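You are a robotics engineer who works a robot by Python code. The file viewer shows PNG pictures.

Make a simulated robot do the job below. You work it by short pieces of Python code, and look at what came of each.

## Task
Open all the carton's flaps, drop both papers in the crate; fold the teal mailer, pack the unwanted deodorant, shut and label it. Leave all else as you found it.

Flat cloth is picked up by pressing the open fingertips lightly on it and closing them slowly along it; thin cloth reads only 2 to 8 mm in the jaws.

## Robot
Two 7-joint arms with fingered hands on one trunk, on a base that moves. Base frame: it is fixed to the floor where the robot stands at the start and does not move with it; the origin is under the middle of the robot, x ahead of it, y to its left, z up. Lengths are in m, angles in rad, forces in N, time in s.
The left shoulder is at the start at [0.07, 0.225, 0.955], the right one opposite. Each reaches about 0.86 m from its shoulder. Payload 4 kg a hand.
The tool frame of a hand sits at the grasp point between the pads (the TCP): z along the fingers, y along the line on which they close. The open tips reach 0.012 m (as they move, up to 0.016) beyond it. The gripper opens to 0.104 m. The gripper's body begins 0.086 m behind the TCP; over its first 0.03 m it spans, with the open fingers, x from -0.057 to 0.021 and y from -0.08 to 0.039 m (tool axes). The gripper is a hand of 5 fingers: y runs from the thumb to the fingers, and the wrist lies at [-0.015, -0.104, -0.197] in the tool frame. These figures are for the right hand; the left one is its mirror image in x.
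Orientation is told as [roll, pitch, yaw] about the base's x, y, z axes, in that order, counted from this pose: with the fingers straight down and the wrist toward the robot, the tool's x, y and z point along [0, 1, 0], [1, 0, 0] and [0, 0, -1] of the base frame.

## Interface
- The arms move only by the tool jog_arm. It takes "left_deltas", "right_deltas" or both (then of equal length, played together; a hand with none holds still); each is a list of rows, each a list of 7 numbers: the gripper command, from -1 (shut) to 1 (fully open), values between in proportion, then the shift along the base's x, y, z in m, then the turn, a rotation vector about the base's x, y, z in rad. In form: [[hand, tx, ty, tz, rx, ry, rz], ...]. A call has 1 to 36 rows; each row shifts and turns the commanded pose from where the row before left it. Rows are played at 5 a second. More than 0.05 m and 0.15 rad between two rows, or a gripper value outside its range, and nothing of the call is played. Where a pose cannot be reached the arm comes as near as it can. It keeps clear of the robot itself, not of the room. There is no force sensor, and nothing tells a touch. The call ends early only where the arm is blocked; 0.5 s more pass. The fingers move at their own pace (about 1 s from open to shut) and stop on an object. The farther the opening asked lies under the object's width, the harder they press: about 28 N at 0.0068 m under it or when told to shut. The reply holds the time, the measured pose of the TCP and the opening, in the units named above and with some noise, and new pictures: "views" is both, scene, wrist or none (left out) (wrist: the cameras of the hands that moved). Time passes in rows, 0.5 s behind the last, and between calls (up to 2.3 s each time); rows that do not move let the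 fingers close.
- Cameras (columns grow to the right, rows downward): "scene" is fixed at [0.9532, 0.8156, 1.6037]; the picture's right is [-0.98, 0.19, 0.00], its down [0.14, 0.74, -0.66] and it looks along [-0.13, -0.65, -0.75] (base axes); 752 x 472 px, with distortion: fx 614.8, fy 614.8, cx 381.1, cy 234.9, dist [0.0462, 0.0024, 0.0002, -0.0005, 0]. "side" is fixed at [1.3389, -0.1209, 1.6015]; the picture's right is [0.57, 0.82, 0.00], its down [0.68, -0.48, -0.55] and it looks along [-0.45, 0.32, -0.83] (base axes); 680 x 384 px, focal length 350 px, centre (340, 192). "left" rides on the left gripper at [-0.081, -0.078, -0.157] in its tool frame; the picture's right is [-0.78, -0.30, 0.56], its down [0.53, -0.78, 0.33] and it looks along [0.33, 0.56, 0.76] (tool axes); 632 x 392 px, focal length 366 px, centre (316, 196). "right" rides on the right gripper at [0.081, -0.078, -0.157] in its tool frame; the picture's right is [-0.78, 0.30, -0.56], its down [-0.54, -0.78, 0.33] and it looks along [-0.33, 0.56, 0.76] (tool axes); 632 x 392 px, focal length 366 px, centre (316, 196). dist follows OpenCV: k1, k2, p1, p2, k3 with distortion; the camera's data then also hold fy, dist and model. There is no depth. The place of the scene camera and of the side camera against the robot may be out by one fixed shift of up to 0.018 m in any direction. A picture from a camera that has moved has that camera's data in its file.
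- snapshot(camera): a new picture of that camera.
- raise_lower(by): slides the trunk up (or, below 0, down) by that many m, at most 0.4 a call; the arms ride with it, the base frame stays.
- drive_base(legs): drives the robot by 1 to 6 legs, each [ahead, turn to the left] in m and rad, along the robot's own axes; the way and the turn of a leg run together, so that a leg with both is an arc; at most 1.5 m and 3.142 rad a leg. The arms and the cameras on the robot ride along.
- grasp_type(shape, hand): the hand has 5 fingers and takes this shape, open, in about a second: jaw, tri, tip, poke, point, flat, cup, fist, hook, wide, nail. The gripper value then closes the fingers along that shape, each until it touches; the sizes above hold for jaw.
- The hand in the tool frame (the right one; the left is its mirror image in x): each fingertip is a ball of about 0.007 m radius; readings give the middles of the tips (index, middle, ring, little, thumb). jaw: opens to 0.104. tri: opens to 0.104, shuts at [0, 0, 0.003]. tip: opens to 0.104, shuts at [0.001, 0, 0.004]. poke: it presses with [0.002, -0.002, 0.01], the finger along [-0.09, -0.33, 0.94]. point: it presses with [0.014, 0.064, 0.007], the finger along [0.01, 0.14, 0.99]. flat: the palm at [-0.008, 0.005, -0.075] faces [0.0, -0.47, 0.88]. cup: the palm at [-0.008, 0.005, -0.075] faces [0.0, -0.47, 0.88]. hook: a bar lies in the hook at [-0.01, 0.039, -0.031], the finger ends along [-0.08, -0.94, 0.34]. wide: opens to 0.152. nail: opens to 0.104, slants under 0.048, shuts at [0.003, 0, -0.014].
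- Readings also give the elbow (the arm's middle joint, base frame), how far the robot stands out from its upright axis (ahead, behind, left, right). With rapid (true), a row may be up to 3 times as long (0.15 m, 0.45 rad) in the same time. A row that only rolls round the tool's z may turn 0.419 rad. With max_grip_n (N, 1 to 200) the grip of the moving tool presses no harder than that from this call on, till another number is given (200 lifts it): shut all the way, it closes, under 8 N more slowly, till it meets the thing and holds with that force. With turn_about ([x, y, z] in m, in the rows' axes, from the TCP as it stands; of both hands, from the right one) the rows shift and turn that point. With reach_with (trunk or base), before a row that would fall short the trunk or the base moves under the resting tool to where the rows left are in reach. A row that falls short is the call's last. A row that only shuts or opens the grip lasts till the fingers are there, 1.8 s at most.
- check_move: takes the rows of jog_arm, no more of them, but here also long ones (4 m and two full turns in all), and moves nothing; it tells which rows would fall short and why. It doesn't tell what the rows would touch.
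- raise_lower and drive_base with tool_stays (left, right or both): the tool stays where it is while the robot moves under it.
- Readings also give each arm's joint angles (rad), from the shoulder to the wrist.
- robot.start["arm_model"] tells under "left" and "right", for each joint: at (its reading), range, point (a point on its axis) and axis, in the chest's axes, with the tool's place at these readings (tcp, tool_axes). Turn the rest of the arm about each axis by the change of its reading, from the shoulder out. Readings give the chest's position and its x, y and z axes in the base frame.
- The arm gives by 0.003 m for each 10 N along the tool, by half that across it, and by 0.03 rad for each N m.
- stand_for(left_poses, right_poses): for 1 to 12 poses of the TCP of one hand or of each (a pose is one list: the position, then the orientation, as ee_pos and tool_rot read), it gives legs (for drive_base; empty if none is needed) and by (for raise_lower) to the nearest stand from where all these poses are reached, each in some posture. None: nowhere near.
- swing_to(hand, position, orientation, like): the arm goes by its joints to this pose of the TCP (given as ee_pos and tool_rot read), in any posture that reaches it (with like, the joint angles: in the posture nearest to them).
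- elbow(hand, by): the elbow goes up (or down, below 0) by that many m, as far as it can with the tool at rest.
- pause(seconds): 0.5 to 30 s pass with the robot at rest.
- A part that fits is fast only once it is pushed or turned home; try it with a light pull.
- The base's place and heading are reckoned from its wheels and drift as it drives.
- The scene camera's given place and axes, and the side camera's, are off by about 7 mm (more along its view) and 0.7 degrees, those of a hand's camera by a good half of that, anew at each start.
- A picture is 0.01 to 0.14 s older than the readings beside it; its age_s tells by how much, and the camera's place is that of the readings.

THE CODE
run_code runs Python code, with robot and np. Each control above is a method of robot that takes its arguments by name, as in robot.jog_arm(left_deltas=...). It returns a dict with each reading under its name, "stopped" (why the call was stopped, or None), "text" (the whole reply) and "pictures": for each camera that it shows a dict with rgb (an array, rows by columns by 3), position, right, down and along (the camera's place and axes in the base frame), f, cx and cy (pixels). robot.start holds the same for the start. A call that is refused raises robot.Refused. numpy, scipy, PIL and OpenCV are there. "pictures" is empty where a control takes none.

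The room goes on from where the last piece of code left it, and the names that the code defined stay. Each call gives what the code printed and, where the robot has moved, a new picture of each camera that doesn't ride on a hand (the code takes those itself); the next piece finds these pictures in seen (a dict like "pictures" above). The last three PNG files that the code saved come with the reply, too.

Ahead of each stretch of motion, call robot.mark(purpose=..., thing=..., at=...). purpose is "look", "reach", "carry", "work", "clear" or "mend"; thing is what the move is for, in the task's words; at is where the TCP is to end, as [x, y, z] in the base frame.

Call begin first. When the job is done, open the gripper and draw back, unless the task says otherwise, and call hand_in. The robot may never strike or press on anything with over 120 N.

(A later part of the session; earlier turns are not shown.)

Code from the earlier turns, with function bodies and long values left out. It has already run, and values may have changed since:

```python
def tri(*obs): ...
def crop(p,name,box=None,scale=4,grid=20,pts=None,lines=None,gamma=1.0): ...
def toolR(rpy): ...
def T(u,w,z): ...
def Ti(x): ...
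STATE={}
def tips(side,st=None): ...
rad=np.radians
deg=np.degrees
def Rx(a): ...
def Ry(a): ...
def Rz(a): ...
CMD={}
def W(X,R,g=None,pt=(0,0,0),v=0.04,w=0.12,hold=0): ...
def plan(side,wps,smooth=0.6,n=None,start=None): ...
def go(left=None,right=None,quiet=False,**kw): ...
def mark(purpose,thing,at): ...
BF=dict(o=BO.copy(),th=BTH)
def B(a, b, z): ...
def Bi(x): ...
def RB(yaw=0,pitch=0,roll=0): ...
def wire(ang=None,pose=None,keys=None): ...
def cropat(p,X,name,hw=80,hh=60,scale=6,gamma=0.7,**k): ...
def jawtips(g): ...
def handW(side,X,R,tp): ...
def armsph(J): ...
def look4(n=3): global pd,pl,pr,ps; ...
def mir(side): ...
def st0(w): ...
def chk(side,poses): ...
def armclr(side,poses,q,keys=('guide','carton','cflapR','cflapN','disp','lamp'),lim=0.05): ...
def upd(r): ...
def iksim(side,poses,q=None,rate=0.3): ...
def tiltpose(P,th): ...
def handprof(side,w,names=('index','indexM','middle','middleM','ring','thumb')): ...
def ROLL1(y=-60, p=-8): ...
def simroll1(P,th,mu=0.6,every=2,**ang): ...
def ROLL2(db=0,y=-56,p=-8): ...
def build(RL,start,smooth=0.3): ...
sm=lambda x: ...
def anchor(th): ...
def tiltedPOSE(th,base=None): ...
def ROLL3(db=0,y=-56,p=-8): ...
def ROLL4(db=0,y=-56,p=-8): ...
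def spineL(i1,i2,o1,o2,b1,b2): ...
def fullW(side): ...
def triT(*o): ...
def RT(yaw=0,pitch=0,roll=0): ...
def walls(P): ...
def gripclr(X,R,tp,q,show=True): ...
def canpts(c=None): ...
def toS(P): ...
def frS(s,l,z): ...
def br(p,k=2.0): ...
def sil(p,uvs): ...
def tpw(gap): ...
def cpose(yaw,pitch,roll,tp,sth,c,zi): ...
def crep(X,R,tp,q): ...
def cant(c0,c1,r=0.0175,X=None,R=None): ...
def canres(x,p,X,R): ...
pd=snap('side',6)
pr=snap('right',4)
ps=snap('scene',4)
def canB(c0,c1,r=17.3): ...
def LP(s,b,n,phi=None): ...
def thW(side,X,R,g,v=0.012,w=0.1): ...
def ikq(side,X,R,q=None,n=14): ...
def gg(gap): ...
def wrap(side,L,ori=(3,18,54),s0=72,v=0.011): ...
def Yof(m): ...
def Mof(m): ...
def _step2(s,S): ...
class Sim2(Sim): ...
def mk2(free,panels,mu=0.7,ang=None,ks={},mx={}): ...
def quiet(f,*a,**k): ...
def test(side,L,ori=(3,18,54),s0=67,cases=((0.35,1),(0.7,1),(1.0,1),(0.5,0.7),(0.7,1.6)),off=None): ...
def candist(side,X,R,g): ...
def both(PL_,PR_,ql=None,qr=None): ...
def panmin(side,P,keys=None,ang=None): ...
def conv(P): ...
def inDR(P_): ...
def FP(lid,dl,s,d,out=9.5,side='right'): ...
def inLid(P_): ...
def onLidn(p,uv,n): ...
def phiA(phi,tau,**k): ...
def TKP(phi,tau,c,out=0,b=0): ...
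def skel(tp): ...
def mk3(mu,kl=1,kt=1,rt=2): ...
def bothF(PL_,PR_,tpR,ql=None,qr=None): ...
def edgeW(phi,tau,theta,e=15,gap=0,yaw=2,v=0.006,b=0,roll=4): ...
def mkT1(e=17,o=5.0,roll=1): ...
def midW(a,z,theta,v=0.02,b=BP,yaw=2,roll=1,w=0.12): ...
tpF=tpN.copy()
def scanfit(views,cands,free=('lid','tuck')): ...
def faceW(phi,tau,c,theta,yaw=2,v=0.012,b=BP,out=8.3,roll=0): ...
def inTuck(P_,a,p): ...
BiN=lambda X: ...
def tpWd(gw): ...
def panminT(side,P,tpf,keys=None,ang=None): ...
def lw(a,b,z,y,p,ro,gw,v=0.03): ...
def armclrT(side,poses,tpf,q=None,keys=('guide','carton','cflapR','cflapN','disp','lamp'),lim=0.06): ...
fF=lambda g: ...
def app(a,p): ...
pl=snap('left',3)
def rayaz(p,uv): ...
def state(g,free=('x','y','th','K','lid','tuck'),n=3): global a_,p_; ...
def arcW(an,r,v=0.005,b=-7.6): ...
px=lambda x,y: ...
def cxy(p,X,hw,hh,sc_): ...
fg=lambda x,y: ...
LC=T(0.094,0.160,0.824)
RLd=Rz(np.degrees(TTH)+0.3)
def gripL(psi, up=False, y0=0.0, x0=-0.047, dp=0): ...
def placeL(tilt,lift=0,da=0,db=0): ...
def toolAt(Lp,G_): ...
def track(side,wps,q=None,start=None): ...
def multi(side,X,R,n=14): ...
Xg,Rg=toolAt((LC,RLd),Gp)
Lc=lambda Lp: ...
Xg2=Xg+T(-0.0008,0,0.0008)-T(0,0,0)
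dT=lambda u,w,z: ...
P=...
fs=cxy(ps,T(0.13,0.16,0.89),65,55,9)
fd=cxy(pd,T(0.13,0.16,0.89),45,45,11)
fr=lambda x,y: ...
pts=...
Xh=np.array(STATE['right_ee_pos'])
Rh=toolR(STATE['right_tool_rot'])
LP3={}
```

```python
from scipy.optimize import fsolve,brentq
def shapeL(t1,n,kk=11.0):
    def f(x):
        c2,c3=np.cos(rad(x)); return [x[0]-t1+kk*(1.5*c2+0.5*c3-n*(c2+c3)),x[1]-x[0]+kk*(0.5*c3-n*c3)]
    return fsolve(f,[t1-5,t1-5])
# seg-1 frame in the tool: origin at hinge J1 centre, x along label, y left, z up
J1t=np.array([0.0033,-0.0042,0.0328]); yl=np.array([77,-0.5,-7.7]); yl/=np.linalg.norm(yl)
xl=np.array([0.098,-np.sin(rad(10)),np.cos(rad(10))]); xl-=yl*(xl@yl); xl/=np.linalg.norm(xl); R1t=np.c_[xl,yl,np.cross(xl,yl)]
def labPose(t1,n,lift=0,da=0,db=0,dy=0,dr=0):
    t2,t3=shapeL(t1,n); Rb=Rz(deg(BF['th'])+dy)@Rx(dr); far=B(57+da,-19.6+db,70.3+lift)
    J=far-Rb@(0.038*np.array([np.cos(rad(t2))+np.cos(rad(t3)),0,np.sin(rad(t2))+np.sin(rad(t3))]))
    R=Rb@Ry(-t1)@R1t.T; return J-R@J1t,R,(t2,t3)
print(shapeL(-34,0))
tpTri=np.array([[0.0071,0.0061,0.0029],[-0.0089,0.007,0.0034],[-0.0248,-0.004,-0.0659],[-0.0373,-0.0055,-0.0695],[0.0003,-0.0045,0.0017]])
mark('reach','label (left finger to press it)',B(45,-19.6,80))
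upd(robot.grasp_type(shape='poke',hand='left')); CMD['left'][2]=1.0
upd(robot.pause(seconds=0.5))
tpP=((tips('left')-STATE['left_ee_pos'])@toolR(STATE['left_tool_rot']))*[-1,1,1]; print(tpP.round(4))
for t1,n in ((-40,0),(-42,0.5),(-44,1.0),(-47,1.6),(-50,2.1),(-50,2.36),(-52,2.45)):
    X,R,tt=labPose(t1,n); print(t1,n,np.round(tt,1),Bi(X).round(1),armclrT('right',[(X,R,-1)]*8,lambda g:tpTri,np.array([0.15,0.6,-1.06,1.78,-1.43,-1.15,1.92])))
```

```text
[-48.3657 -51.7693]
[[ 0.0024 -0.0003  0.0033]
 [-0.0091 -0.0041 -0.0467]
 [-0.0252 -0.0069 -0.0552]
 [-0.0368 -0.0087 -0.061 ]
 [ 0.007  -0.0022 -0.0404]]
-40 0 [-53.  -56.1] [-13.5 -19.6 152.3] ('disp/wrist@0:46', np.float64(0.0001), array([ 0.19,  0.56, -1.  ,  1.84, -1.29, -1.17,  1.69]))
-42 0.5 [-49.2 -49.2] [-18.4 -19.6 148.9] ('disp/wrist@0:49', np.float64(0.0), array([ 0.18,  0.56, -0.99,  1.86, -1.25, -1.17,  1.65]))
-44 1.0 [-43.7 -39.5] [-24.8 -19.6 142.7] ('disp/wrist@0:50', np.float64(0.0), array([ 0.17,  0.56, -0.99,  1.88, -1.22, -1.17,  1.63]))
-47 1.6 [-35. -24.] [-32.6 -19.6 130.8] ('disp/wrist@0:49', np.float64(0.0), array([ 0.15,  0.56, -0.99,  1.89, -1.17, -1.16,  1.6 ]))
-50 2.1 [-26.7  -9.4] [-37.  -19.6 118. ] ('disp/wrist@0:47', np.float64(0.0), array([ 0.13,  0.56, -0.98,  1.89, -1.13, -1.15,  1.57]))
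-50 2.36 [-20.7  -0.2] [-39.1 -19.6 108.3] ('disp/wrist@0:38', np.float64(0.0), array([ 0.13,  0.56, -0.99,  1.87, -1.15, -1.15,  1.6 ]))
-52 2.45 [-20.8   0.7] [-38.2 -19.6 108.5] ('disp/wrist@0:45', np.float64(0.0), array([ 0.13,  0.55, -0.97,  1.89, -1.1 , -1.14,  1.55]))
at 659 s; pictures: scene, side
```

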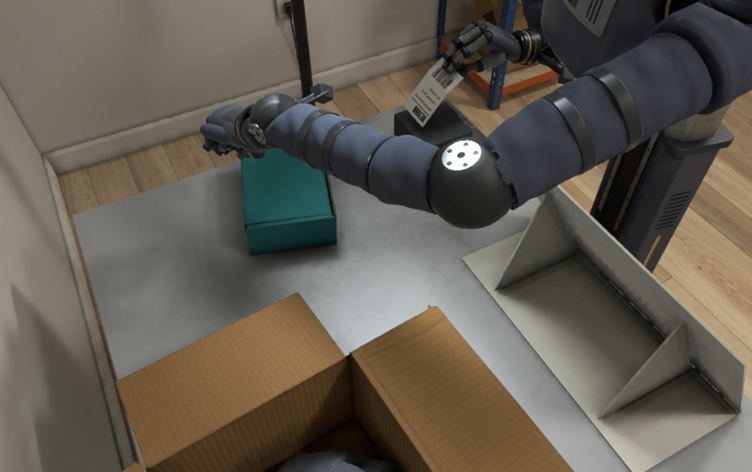

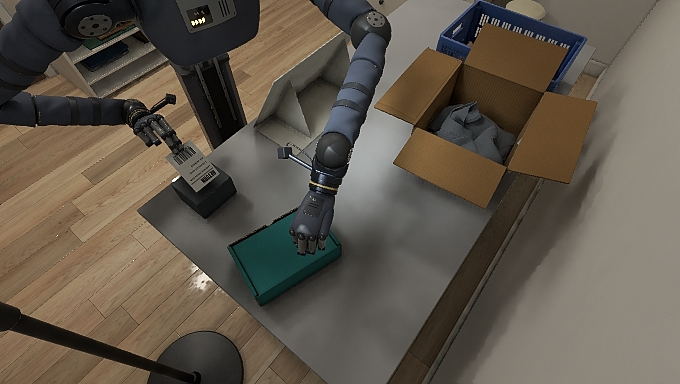

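```python
def tpT(g):
    t=tpTri.copy(); f=(g+1)/2; t[0,1]+=0.053*f; t[1,1]+=0.053*f; t[4,1]-=0.0555*f; return t
def bothT(PL_,PR_,fl,fr,ql=None,qr=None):
    n=max(len(PL_),len(PR_)); PL_=PL_+[PL_[-1]]*(n-len(PL_)); PR_=PR_+[PR_[-1]]*(n-len(PR_)); ol=iksim('left',PL_,ql); orr=iksim('right',PR_,qr); out=[]
    for i in range(n):
        Sl,Ll=handW('left',*PL_[i][:2],fl(PL_[i][2])); Sr,Lr=handW('right',*PR_[i][:2],fr(PR_[i][2]))
        Al=armsph(ol[i][1]); Ar=armsph(orr[i][1]); Sl=np.r_[Sl,Al]; Sr=np.r_[Sr,Ar]; Ll=np.r_[Ll,['arm']*len(Al)]; Lr=np.r_[Lr,['arm']*len(Ar)]
        D=np.linalg.norm(Sl[:,None,:3]-Sr[None,:,:3],axis=2)-Sl[:,None,3]-Sr[None,:,3]; i1,i2=np.unravel_index(D.argmin(),D.shape); out.append((round(1000*D.min()),i,str(Ll[i1]),str(Lr[i2])))
    return sorted(out)[:2],round(max(o[2] for o in ol),4),round(max(o[2] for o in orr),4),ol[-1][0].round(2)
fP=lambda g:tpP
def pk(a,b,z,y=-70,p=-18,ro=0,v=0.02): return W(B(a,b,z),RB(y,p,ro),1,pt=tpP[0]*mir('left'),v=v)
Xh_,Rh_,_=labPose(-38,0,lift=14)
PR=plan('right',[W(T(0.20,0.158,0.945),RT(-13,-65,0),-1,v=0.025),W(Xh_+[-0.02,0,0.012],Rh_,-1,v=0.028),W(Xh_,Rh_,-1,v=0.012)])
PL=plan('left',[pk(72,12,128)],n=len(PR))
print(len(PR),bothT(PL,PR,fP,tpT),armclrT('right',PR,tpT),armclrT('left',PL,fP))
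qr=iksim('right',PR)[-1][0]; ql=iksim('left',PL)[-1][0]
for (t1,n,g),lp in (((-38,0,-1),pk(72,12,128)),((-47,1.6,-1),pk(55,-10,105)),((-50,2.3,-1),pk(42,-19.6,78)),((-50,2.3,0),pk(42,-19.6,78))):
    X,R,_=labPose(t1,n); print(bothT([tuple(st0(lp))]*4,[(X,R,g)]*4,fP,tpT,ql,qr),panminT('right',[(X,R,g)],tpT,keys=['lid','F']),armclrT('left',[tuple(st0(lp))]*4,fP,ql))
chk('left',PL+[tuple(st0(pk(42,-19.6,72)))]);
```

```text
16 ([(65, 15, 'indexP', 'middleM'), (66, 14, 'indexP', 'middleM')], np.float64(0.0002), np.float64(0.0001), array([ 1.09,  0.06, -1.29,  0.85,  1.79, -0.68, -0.95])) ('disp/wrist@15:50', np.float64(0.0001), array([ 0.13,  0.52, -0.91,  1.86, -1.36, -1.11,  1.67])) ('', np.float64(0.0002), array([ 1.09,  0.06, -1.29,  0.85,  1.79, -0.68, -0.95]))
([(67, 0, 'indexP', 'middleM'), (67, 1, 'indexP', 'middleM')], np.float64(0.0), np.float64(0.0), array([ 1.08,  0.05, -1.28,  0.85,  1.77, -0.69, -0.95]))  ('', np.float64(0.0), array([ 1.08,  0.05, -1.28,  0.85,  1.77, -0.69, -0.95]))
([(57, 0, 'indexP', 'middleM'), (57, 1, 'indexP', 'middleM')], np.float64(0.0), np.float64(0.0), array([ 1.04,  0.02, -1.32,  0.85,  1.75, -0.62, -0.92]))  ('', np.float64(0.0), array([ 1.04,  0.02, -1.32,  0.85,  1.75, -0.62, -0.92]))
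([(45, 0, 'palm', 'middleM'), (45, 1, 'palm', 'middleM')], np.float64(0.0002), np.float64(0.0), array([ 1.  ,  0.  , -1.33,  0.83,  1.75, -0.58, -0.96]))  ('guide/arm@0:54', np.float64(0.0002), array([ 1.  ,  0.  , -1.33,  0.83,  1.75, -0.58, -0.96]))
([(28, 0, 'palm', 'middleM'), (28, 1, 'palm', 'middleM')], np.float64(0.0002), np.float64(0.0), array([ 1.  ,  0.  , -1.33,  0.83,  1.75, -0.58, -0.96])) lid/thumb@0:10 F/thumb@0:9 ('guide/arm@0:54', np.float64(0.0002), array([ 1.  ,  0.  , -1.33,  0.83,  1.75, -0.58, -0.96]))
every row is in reach
left fingertips at the last pose, as now bent (base frame): [[1.004, -0.041, 0.822], [1.008, -0.02, 0.868], [1.021, -0.009, 0.875], [1.031, -0.002, 0.88], [0.994, -0.027, 0.863]]
at 659 s; pictures: scene, side
```

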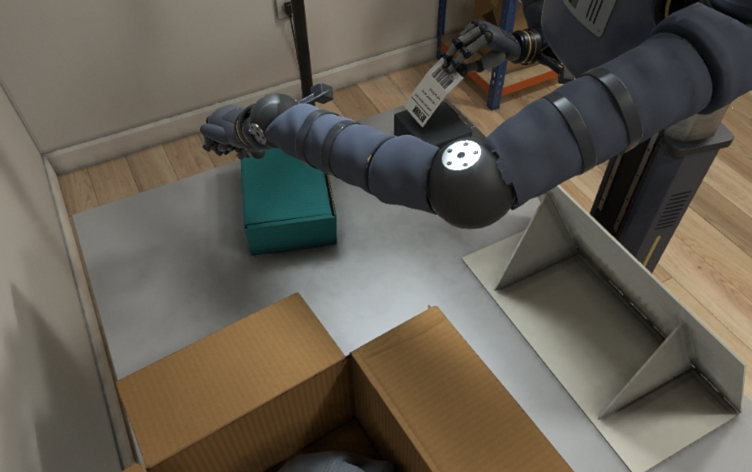

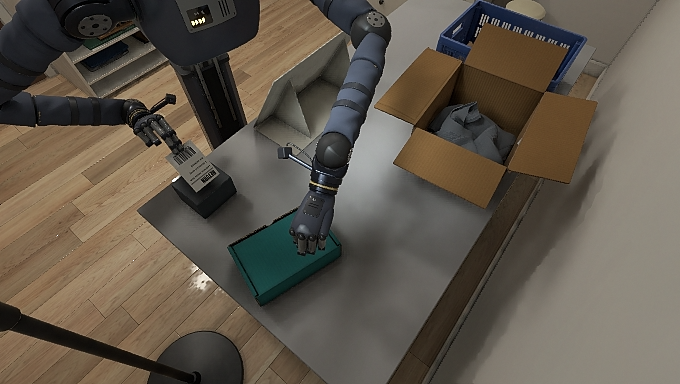

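```python
mark('carry','label',labPose(-50,2.3)[0])
go(left=PL,right=PR)
upd(robot.pause(seconds=0.5))
look4(4)
TG=np.array([B(a,-19.6+b,69.5) for a,b in ((57,38),(57,-38),(-57,-38),(-57,38),(57,38))])
def labWire(t1,n,lift=0):
    t2,t3=shapeL(t1,n); p=[np.array([57.,70.3+lift])]
    for t in (t3,t2,t1): p.append(p[-1]-38*np.array([np.cos(rad(t)),np.sin(rad(t))]))
    return np.array([B(x[0],-19.6+38,x[1]) for x in p]+[B(x[0],-19.6-38,x[1]) for x in p[::-1]]+[B(p[0][0],18.4,p[0][1])])
LW=labWire(-38,0,14)
crop(br(pr,1.4),'s1.png',(40,150,400,392),3.5,20,lines=[LW,TG]+wire(keys=['lid']))
crop(br(pl,1.4),'s2.png',(250,100,632,392),3.3,20,lines=[LW,TG]+wire(keys=['lid']))
cropat(pd,B(20,-20,90),'s3.png',55,50,10,gamma=0.8,lines=[LW,TG])
```

```text
left at T [0.5103 0.1514 0.8806] err mm [ 0.7  1.7 -0.6] rot err [0.002 0.002 0.005] gap 0.0002 elbow [0.337 0.557 1.095] q [1.1, 0.066, -1.337, 0.855, 1.827, -0.656, -0.946]
right at T [0.4132 0.1458 0.9145] err mm [-0.5  0.2  0.3] rot err [0.004 0.007 0.001] gap 0.0024 elbow [-0.043  0.027  0.947] q [0.106, 0.511, -0.883, 1.866, -1.363, -1.087, 1.662]
t 663.1 chest z 1.2409
at 664 s; pictures: scene, side, s1.png, s2.png, s3.png
```

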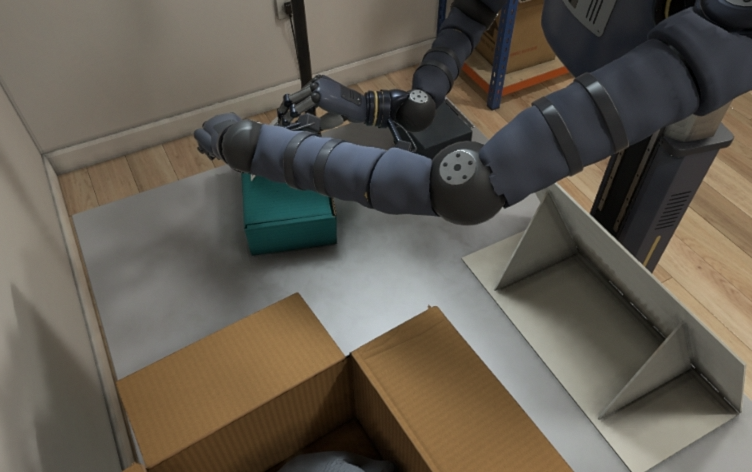

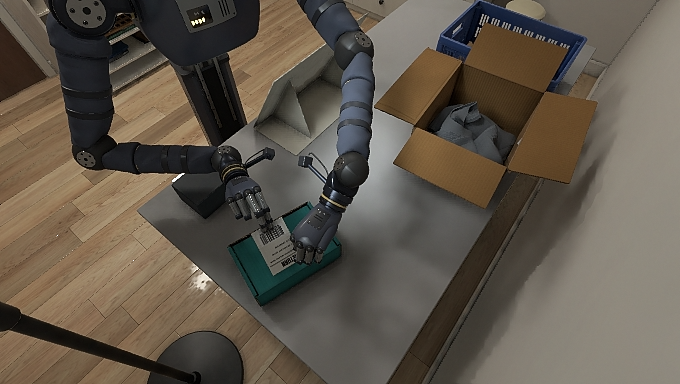

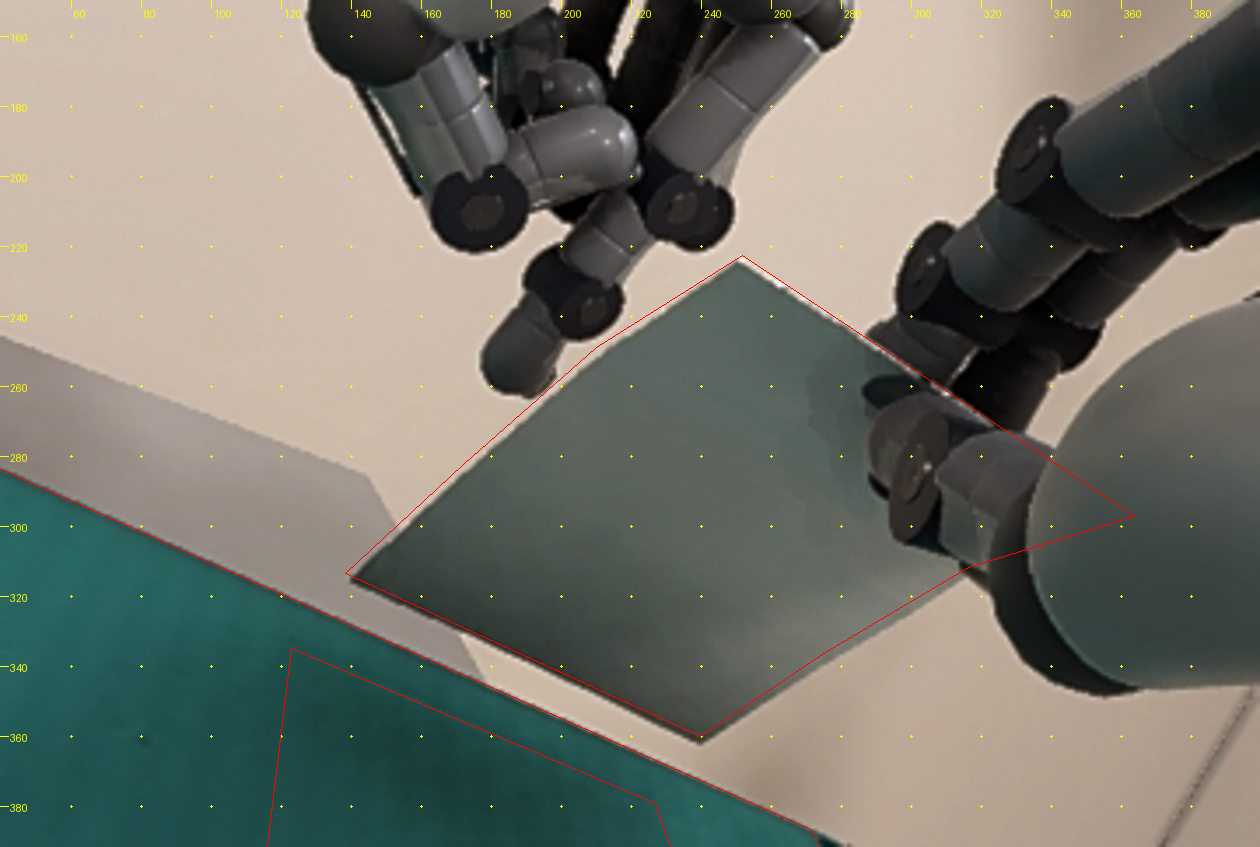

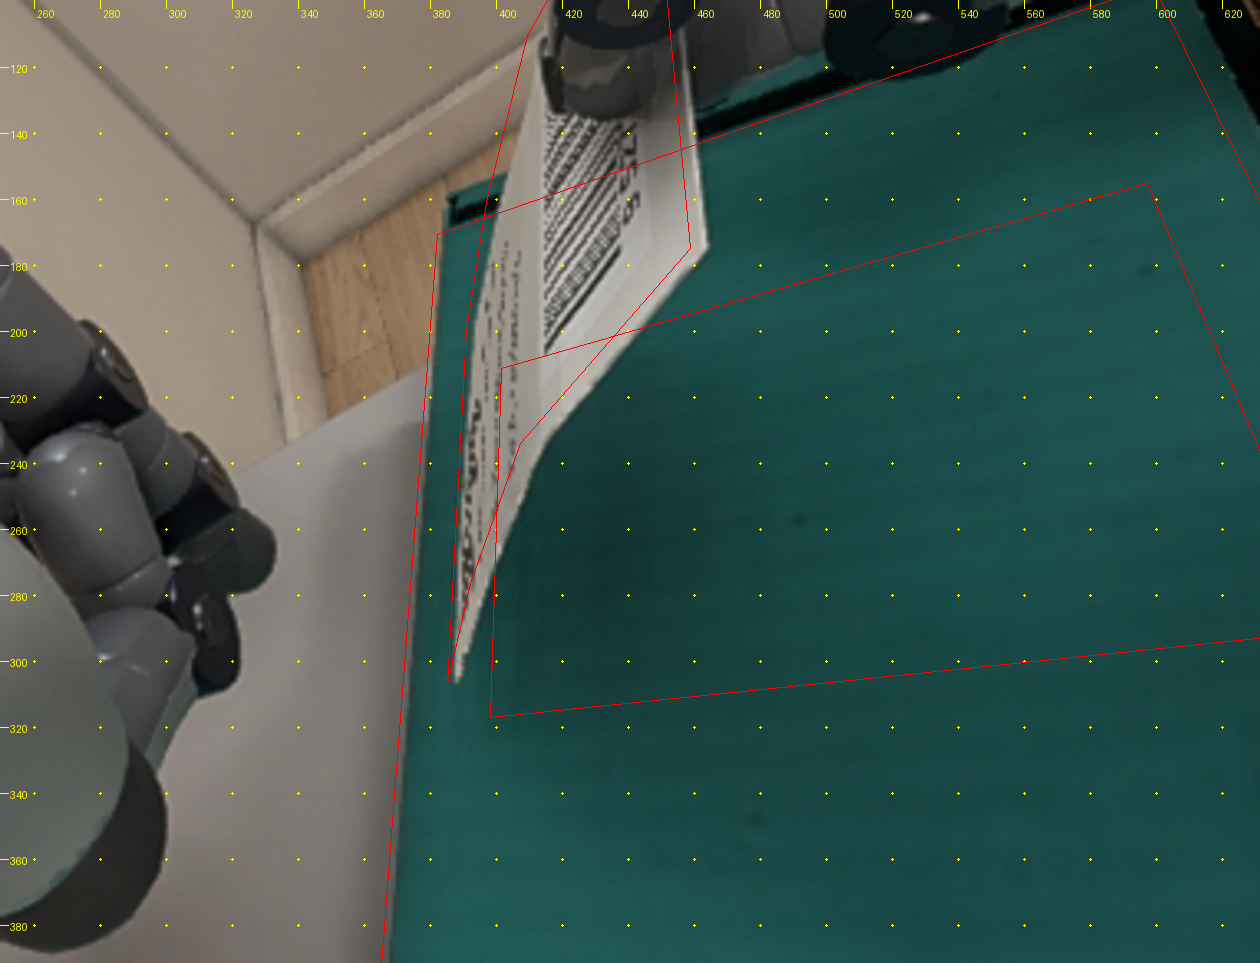

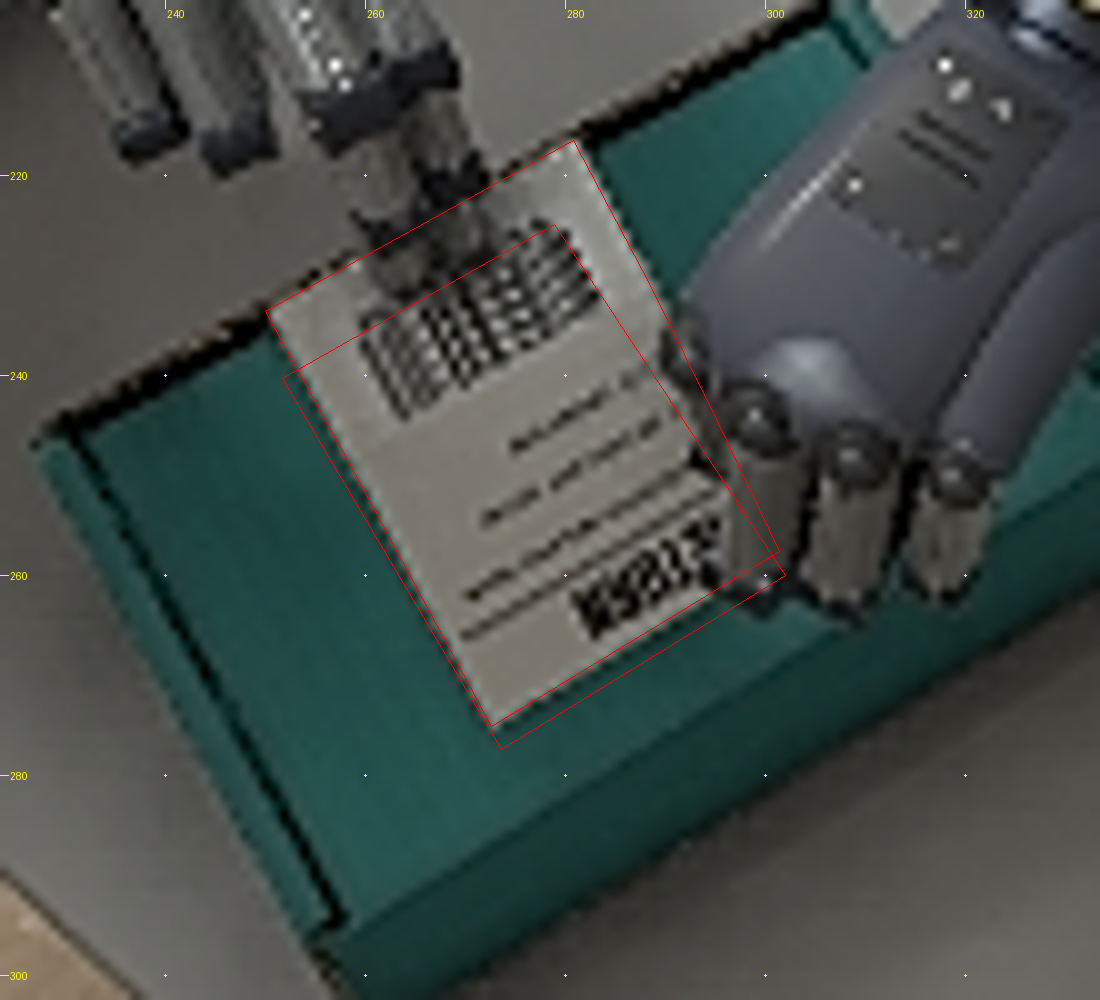

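```python
seq=[(-38,0,2,0.005),(-38.5,0.1,0,0.003),(-40.5,0.5,0,0.004),(-43,1.0,0,0.005),(-46.5,1.6,0,0.006),(-49,2.0,0,0.006),(-50,2.25,0,0.005)]
PR=plan('right',[W(*labPose(t1,n,lift=l,da=1.8)[:2],-1,v=v) for t1,n,l,v in seq])
PL=plan('left',[pk(48,-17,104)],n=len(PR))
print(len(PR),bothT(PL,PR,fP,tpT))
go(left=PL,right=PR)
look4(3)
TG=np.array([B(1.5+a,-19.6+b,69.5) for a,b in ((57,38),(57,-38),(-57,-38),(-57,38),(57,38))])
LW=labWire(-50,2.25,0)
crop(br(pr,1.4),'s1.png',(40,150,400,392),3.5,20,lines=[LW,TG])
crop(br(pl,1.4),'s2.png',(250,100,632,392),3.3,20,lines=[LW,TG])
cropat(pd,B(20,-20,90),'s3.png',55,50,10,gamma=0.8,lines=[TG])
```

```text
15 ([(51, 11, 'thumbM', 'index'), (51, 12, 'thumbM', 'index')], np.float64(0.0001), np.float64(0.0002), array([ 1.05,  0.03, -1.35,  0.88,  1.74, -0.6 , -0.88]))
left at T [0.4788 0.1299 0.8569] err mm [ 1.1  0.6 -0.3] rot err [0.002 0.002 0.005] gap 0.0002 elbow [0.328 0.547 1.086] q [1.068, 0.038, -1.412, 0.89, 1.798, -0.562, -0.883]
right at T [0.3945 0.1505 0.8646] err mm [ 1.1 -0.9  2.2] rot err [0.005 0.005 0.001] gap 0.0022 elbow [-0.054  0.029  0.948] q [0.063, 0.513, -0.883, 1.883, -1.168, -1.079, 1.548]
t 666.8 chest z 1.2411
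at 667 s; pictures: scene, side, s1.png, s2.png, s3.png
```

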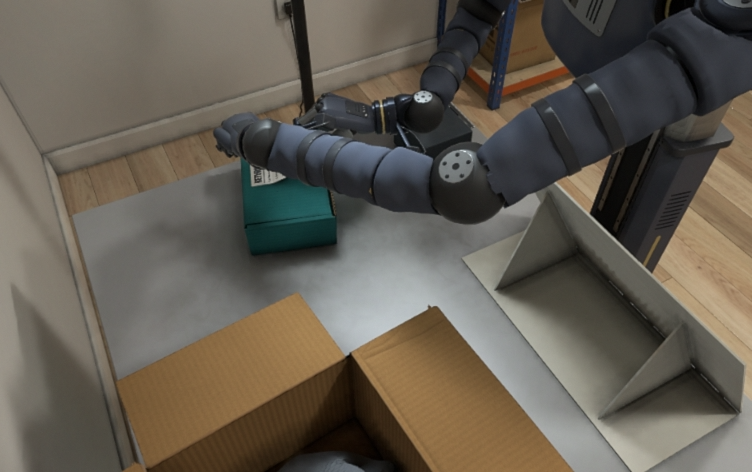

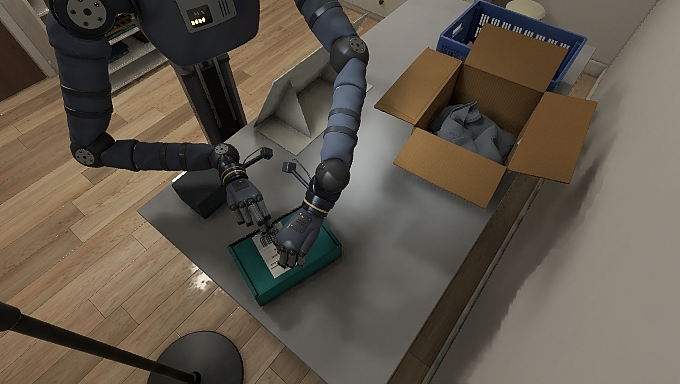

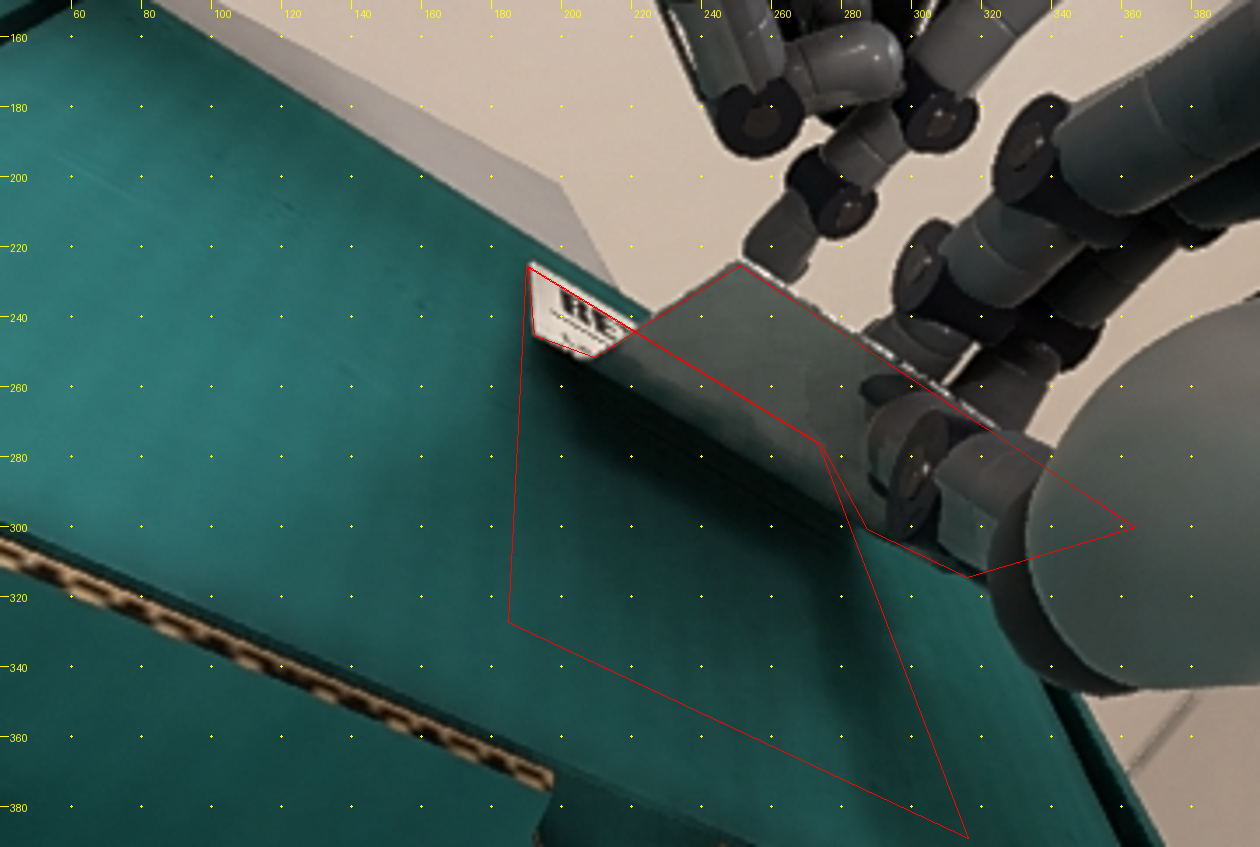

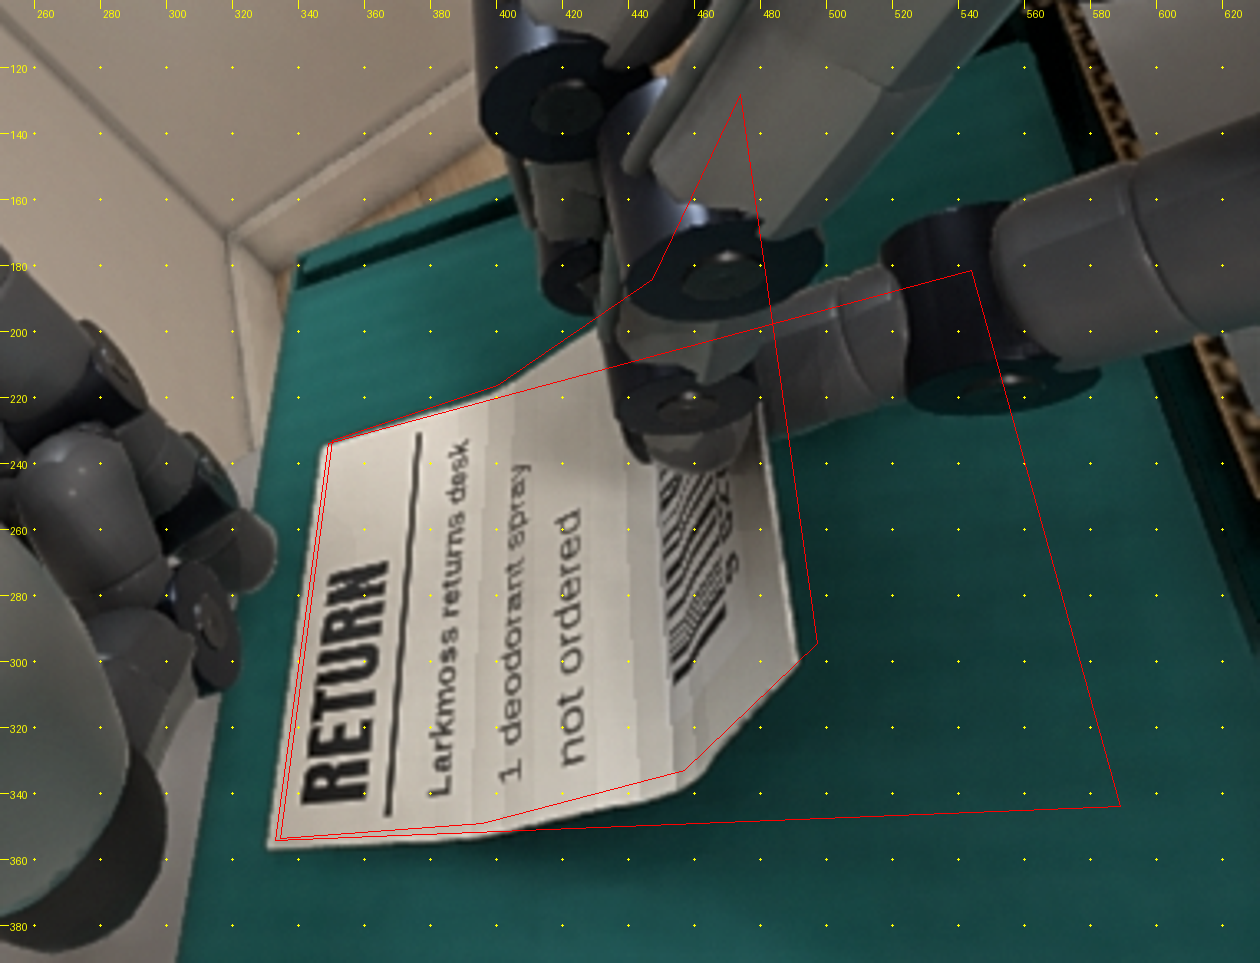

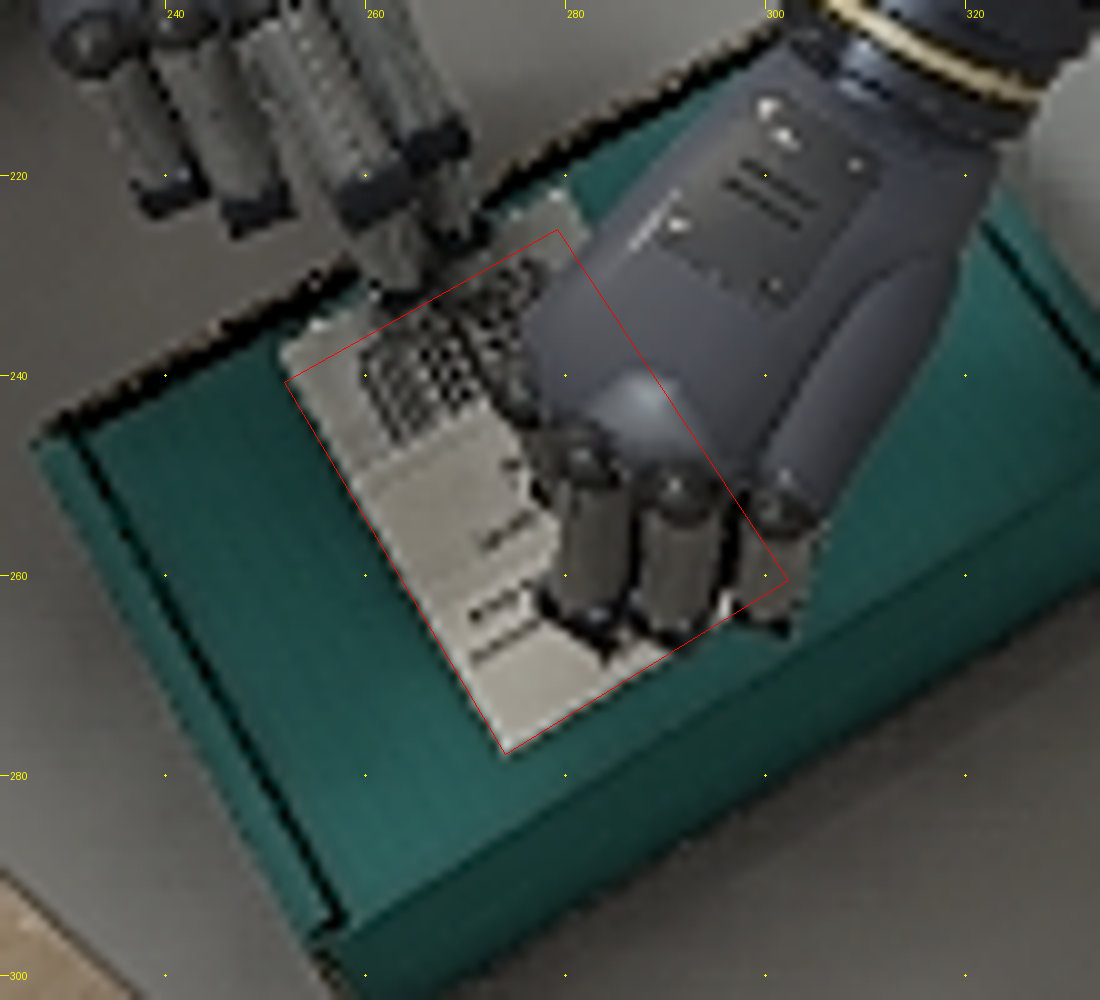

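```python
PL=plan('left',[pk(46,-19.6,82,v=0.008),pk(46,-19.6,73.2,v=0.003)])
X0,R0_,_=CMD['right']; dB=lambda a,b,z:B(a,b,z)-B(0,0,0)
PR=plan('right',[W(X0+dB(-1,0,-1),R0_,-0.7,hold=1),W(X0+dB(-6,0,-3),R0_,-0.3,v=0.003),W(X0+dB(-26,0,-3),R0_,-0.25,v=0.007),W(B(-92,-18,122),RB(0,-32,0),0.2,v=0.015)])
print([round(p[2],2) for p in PR])
print(bothT(PL[-1:],PR,fP,tpT),panminT('right',PR,tpT,keys=['lid','F']),armclrT('right',PR,tpT))
Xe,Re,_=PR[-1]; qr=iksim('right',PR)[-1][0]
for f in (0,0.33,0.66,1):
    tp_=tpT(1)*(1-f)+tpF*f; print(bothT(PL[-1:]*2,[(Xe,Re,1)]*2,fP,lambda g:tp_,None,qr)[0][0],panminT('right',[(Xe,Re,1)],lambda g:tp_,keys=['lid','F']))
for a0,th_ in ((22,24),(15,24),(15,20),(-52,24),(-52,20)):
    s=tuple(st0(midW(a0,73,th_,b=-19.6,roll=0,yaw=-2)))
    print(a0,th_,bothT(PL[-1:]*5,[s]*5,fP,fF,None,qr)[0][0],armclrT('right',[s]*5,fF,qr),BiN(s[0]+tpF@s[1].T).tolist())
```

```text
[-1.0, -0.77, -0.53, -0.32, -0.28, -0.27, -0.25, -0.09, 0.07, 0.2, 0.2]
([(40, 3, 'palm', 'middleM'), (41, 2, 'palm', 'middleM')], np.float64(0.0001), np.float64(0.0001), array([ 0.99, -0.02, -1.31,  0.78,  1.76, -0.59, -1.01])) lid/thumb@5:15 F/thumb@5:12 ('disp/wrist@4:39', np.float64(0.0001), array([ 0.01,  0.62, -0.83,  2.18, -0.69, -1.16,  1.25]))
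(50, 0, 'thumbP', 'index') 
Traceback (most recent call last):
  File "code158", line 24, in handsph
    F_=skel(np.array(tp))
  File "code376", line 7, in skel
    return _skel0(tp)
  File "code158", line 15, in skel
    e=tp[i]-MCP3[i]; F_.append(chain(MCP3[i],tp[i],LNK[i],np.array([0,e[2],-e[1]]),0.85))
                               ~~~~~^^^^^^^^^^^^^^^^^^^^^^^^^^^^^^^^^^^^^^^^^^^^^^^^^^^^
  File "code158", line 9, in chain
    p=0.0 if D_>=L.sum()-1e-6 else brentq(lambda p:abs(pts(p)[-1])-D_,0,1.9)
                                   ~~~~~~^^^^^^^^^^^^^^^^^^^^^^^^^^^^^^^^^^^
ValueError: f(a) and f(b) must have different signs
at 667 s; pictures: none, as the robot has not moved
```

```python
for tp_ in (tpT(1),jawtips(1),tpF):
    print(bothT(PL[-1:]*2,[(Xe,Re,1)]*2,fP,lambda g:tp_,None,qr)[0][0],panminT('right',[(Xe,Re,1)],lambda g:tp_,keys=['lid','F']))
print(BiN(Xe+tpF@Re.T).tolist())
for a0,th_ in ((22,24),(15,24),(15,20),(-52,24),(-52,20)):
    s=tuple(st0(midW(a0,73,th_,b=-19.6,roll=0,yaw=-2)))
    print(a0,th_,bothT(PL[-1:]*5,[s]*5,fP,fF,None,qr)[0][0],armclrT('right',[s]*5,fF,qr),BiN(s[0]+tpF@s[1].T).tolist())
```

```text
(50, 0, 'thumbP', 'index') 
(51, 0, 'thumbP', 'index') 
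(30, 0, 'cam', 'thumb') 
[[-23.5, -6.1, 196.9], [-12.3, -28.2, 194.8], [-21.2, -51.0, 194.7], [-47.0, -72.9, 192.2], [-69.3, 23.9, 191.2]]
22 24 (10, 0, 'index', 'middle') ('', np.float64(0.0), array([ 0.13,  0.5 , -0.82,  1.92, -0.34, -1.18,  1.13])) [[12.6, 3.4, 78.5], [21.7, -19.0, 72.9], [12.5, -41.5, 75.7], [-13.5, -62.5, 81.7], [-31.6, 35.0, 88.0]]
15 24 (16, 0, 'thumbM', 'index') ('', np.float64(0.0), array([ 0.11,  0.5 , -0.82,  1.94, -0.35, -1.18,  1.14])) [[5.6, 3.4, 78.5], [14.7, -19.0, 72.9], [5.5, -41.5, 75.7], [-20.5, -62.5, 81.7], [-38.6, 35.0, 88.0]]
15 20 (17, 0, 'thumbM', 'index') ('disp/wrist@0:59', np.float64(0.0), array([ 0.09,  0.51, -0.85,  1.91, -0.46, -1.13,  1.21])) [[5.2, 3.5, 77.8], [14.7, -19.0, 72.9], [5.3, -41.5, 75.1], [-21.0, -62.5, 79.3], [-39.5, 35.0, 84.1]]
-52 24 (74, 0, 'thumbP', 'index') ('disp/wrist@0:40', np.float64(0.0), array([-0.04,  0.54, -0.86,  2.08, -0.49, -1.24,  1.2 ])) [[-61.4, 3.4, 78.5], [-52.3, -19.0, 72.9], [-61.5, -41.5, 75.7], [-87.5, -62.5, 81.7], [-105.6, 35.0, 88.0]]
-52 20 (75, 0, 'thumbP', 'index') ('disp/wrist@0:27', np.float64(0.0), array([-0.06,  0.54, -0.89,  2.04, -0.6 , -1.18,  1.27])) [[-61.8, 3.5, 77.8], [-52.3, -19.0, 72.9], [-61.7, -41.5, 75.1], [-88.0, -62.5, 79.3], [-106.5, 35.0, 84.1]]
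at 667 s; pictures: none, as the robot has not moved
```

```python
mark('work','label',PL[-1][0])
go(left=PL)
print(Bi(tips('left')[0]).round(1))
PR=plan('right',[W(X0+dB(-1,0,-1),R0_,-0.7,hold=1),W(X0+dB(-6,0,-3),R0_,-0.3,v=0.003),W(X0+dB(-28,0,-3),R0_,-0.25,v=0.007),W(B(-88,-17,112),RB(-1,-27,0),0.1,v=0.015)])
print(panminT('right',PR,tpT,keys=['lid','F']),armclrT('right',PR,tpT))
mark('clear','label',PR[-1][0])
go(right=PR)
look4(3)
crop(br(pr,1.4),'s1.png',None,2,0,lines=[TG])
crop(br(pl,1.4),'s2.png',(250,100,632,392),3.3,20,lines=[TG])
```

```text
left at T [0.4768 0.1268 0.8306] err mm [ 2.1 -0.3  4.2] rot err [-0.005 -0.001  0.009] gap 0.0002 elbow [0.318 0.536 1.071] q [1.011, -0.01, -1.361, 0.791, 1.82, -0.567, -1.004]
t 668.8 chest z 1.242
[ 47.  -20.   77.7]
lid/thumb@5:15 F/thumb@6:12 ('disp/wrist@4:39', np.float64(0.0001), array([ 0.04,  0.59, -0.82,  2.17, -0.58, -1.2 ,  1.19]))
right at T [0.3467 0.1684 0.8628] err mm [ 1.5 -0.9  0.8] rot err [ 0.     0.006 -0.004] gap 0.0573 elbow [-0.062  0.007  0.961] q [0.059, 0.593, -0.826, 2.171, -0.56, -1.218, 1.187]
t 672.4 chest z 1.2408
at 673 s; pictures: scene, side, s1.png, s2.png
```

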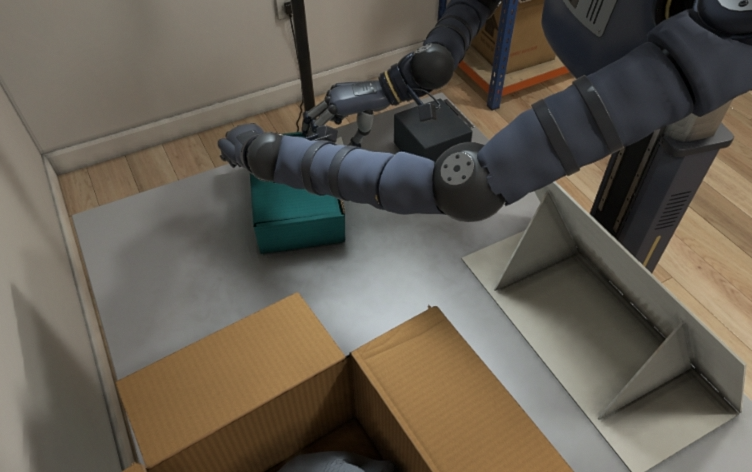

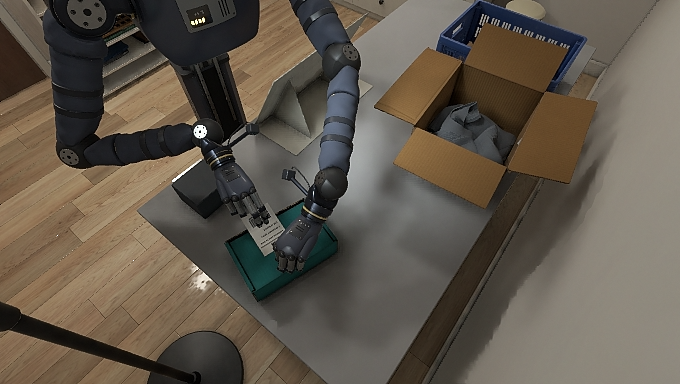

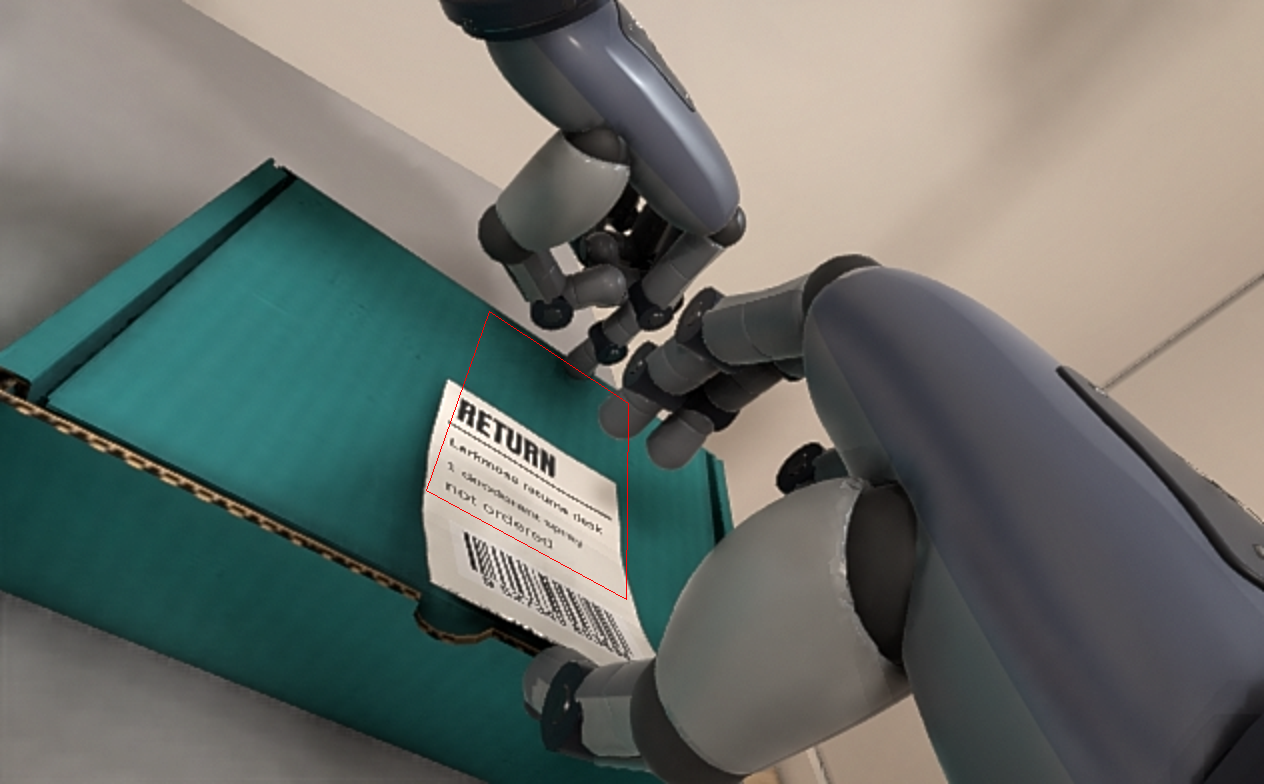

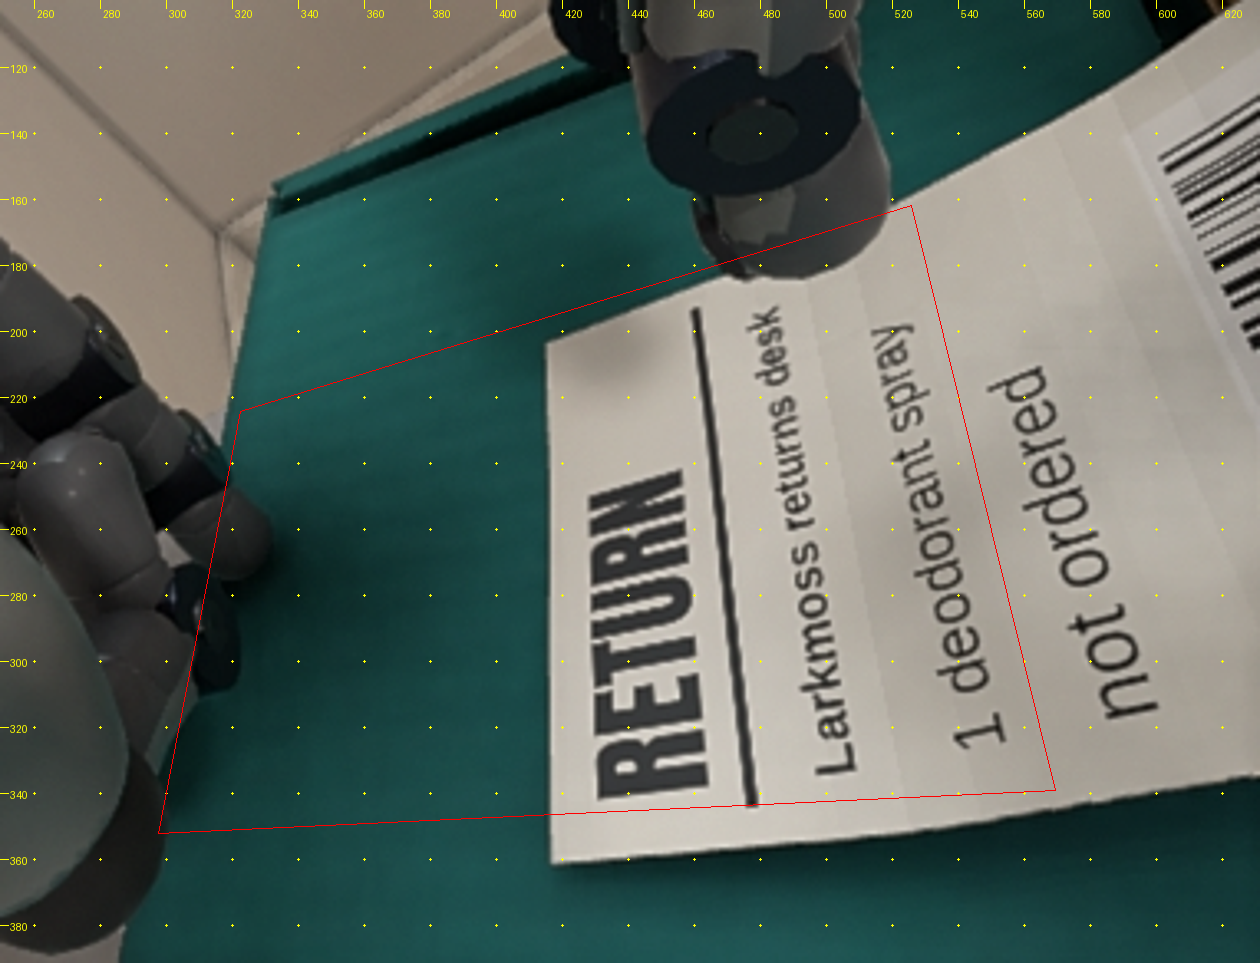

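```python
upd(robot.pause(seconds=0.5)); look4(4)
print('right tips',BiN(tips('right')).tolist(),'left',Bi(tips('left')[0]).round(1))
print(((tips('right')-STATE['right_ee_pos'])@toolR(STATE['right_tool_rot'])).round(4))
crop(br(pr,1.4),'s1.png',(190,170,390,392),5,20,pts=tips('right'))
cropat(ps,B(-70,-20,100),'s2.png',60,45,9,gamma=0.8,pts=tips('right'))
cropat(pd,B(-50,-20,90),'s3.png',50,45,10,gamma=0.8,pts=tips('right'))
```

```text
right tips [[-53.0, -9.8, 124.2], [-53.2, -27.5, 125.5], [-118.5, -41.6, 159.6], [-123.4, -52.3, 163.6], [-118.1, -17.6, 93.7]] left [ 48.3 -21.6  77.6]
[[ 0.0087  0.035   0.0048]
 [-0.009   0.0358  0.0037]
 [-0.0245 -0.007  -0.0559]
 [-0.0353 -0.0094 -0.0616]
 [-0.0005 -0.0367  0.003 ]]
at 673 s; pictures: scene, side, s1.png, s2.png, s3.png
```

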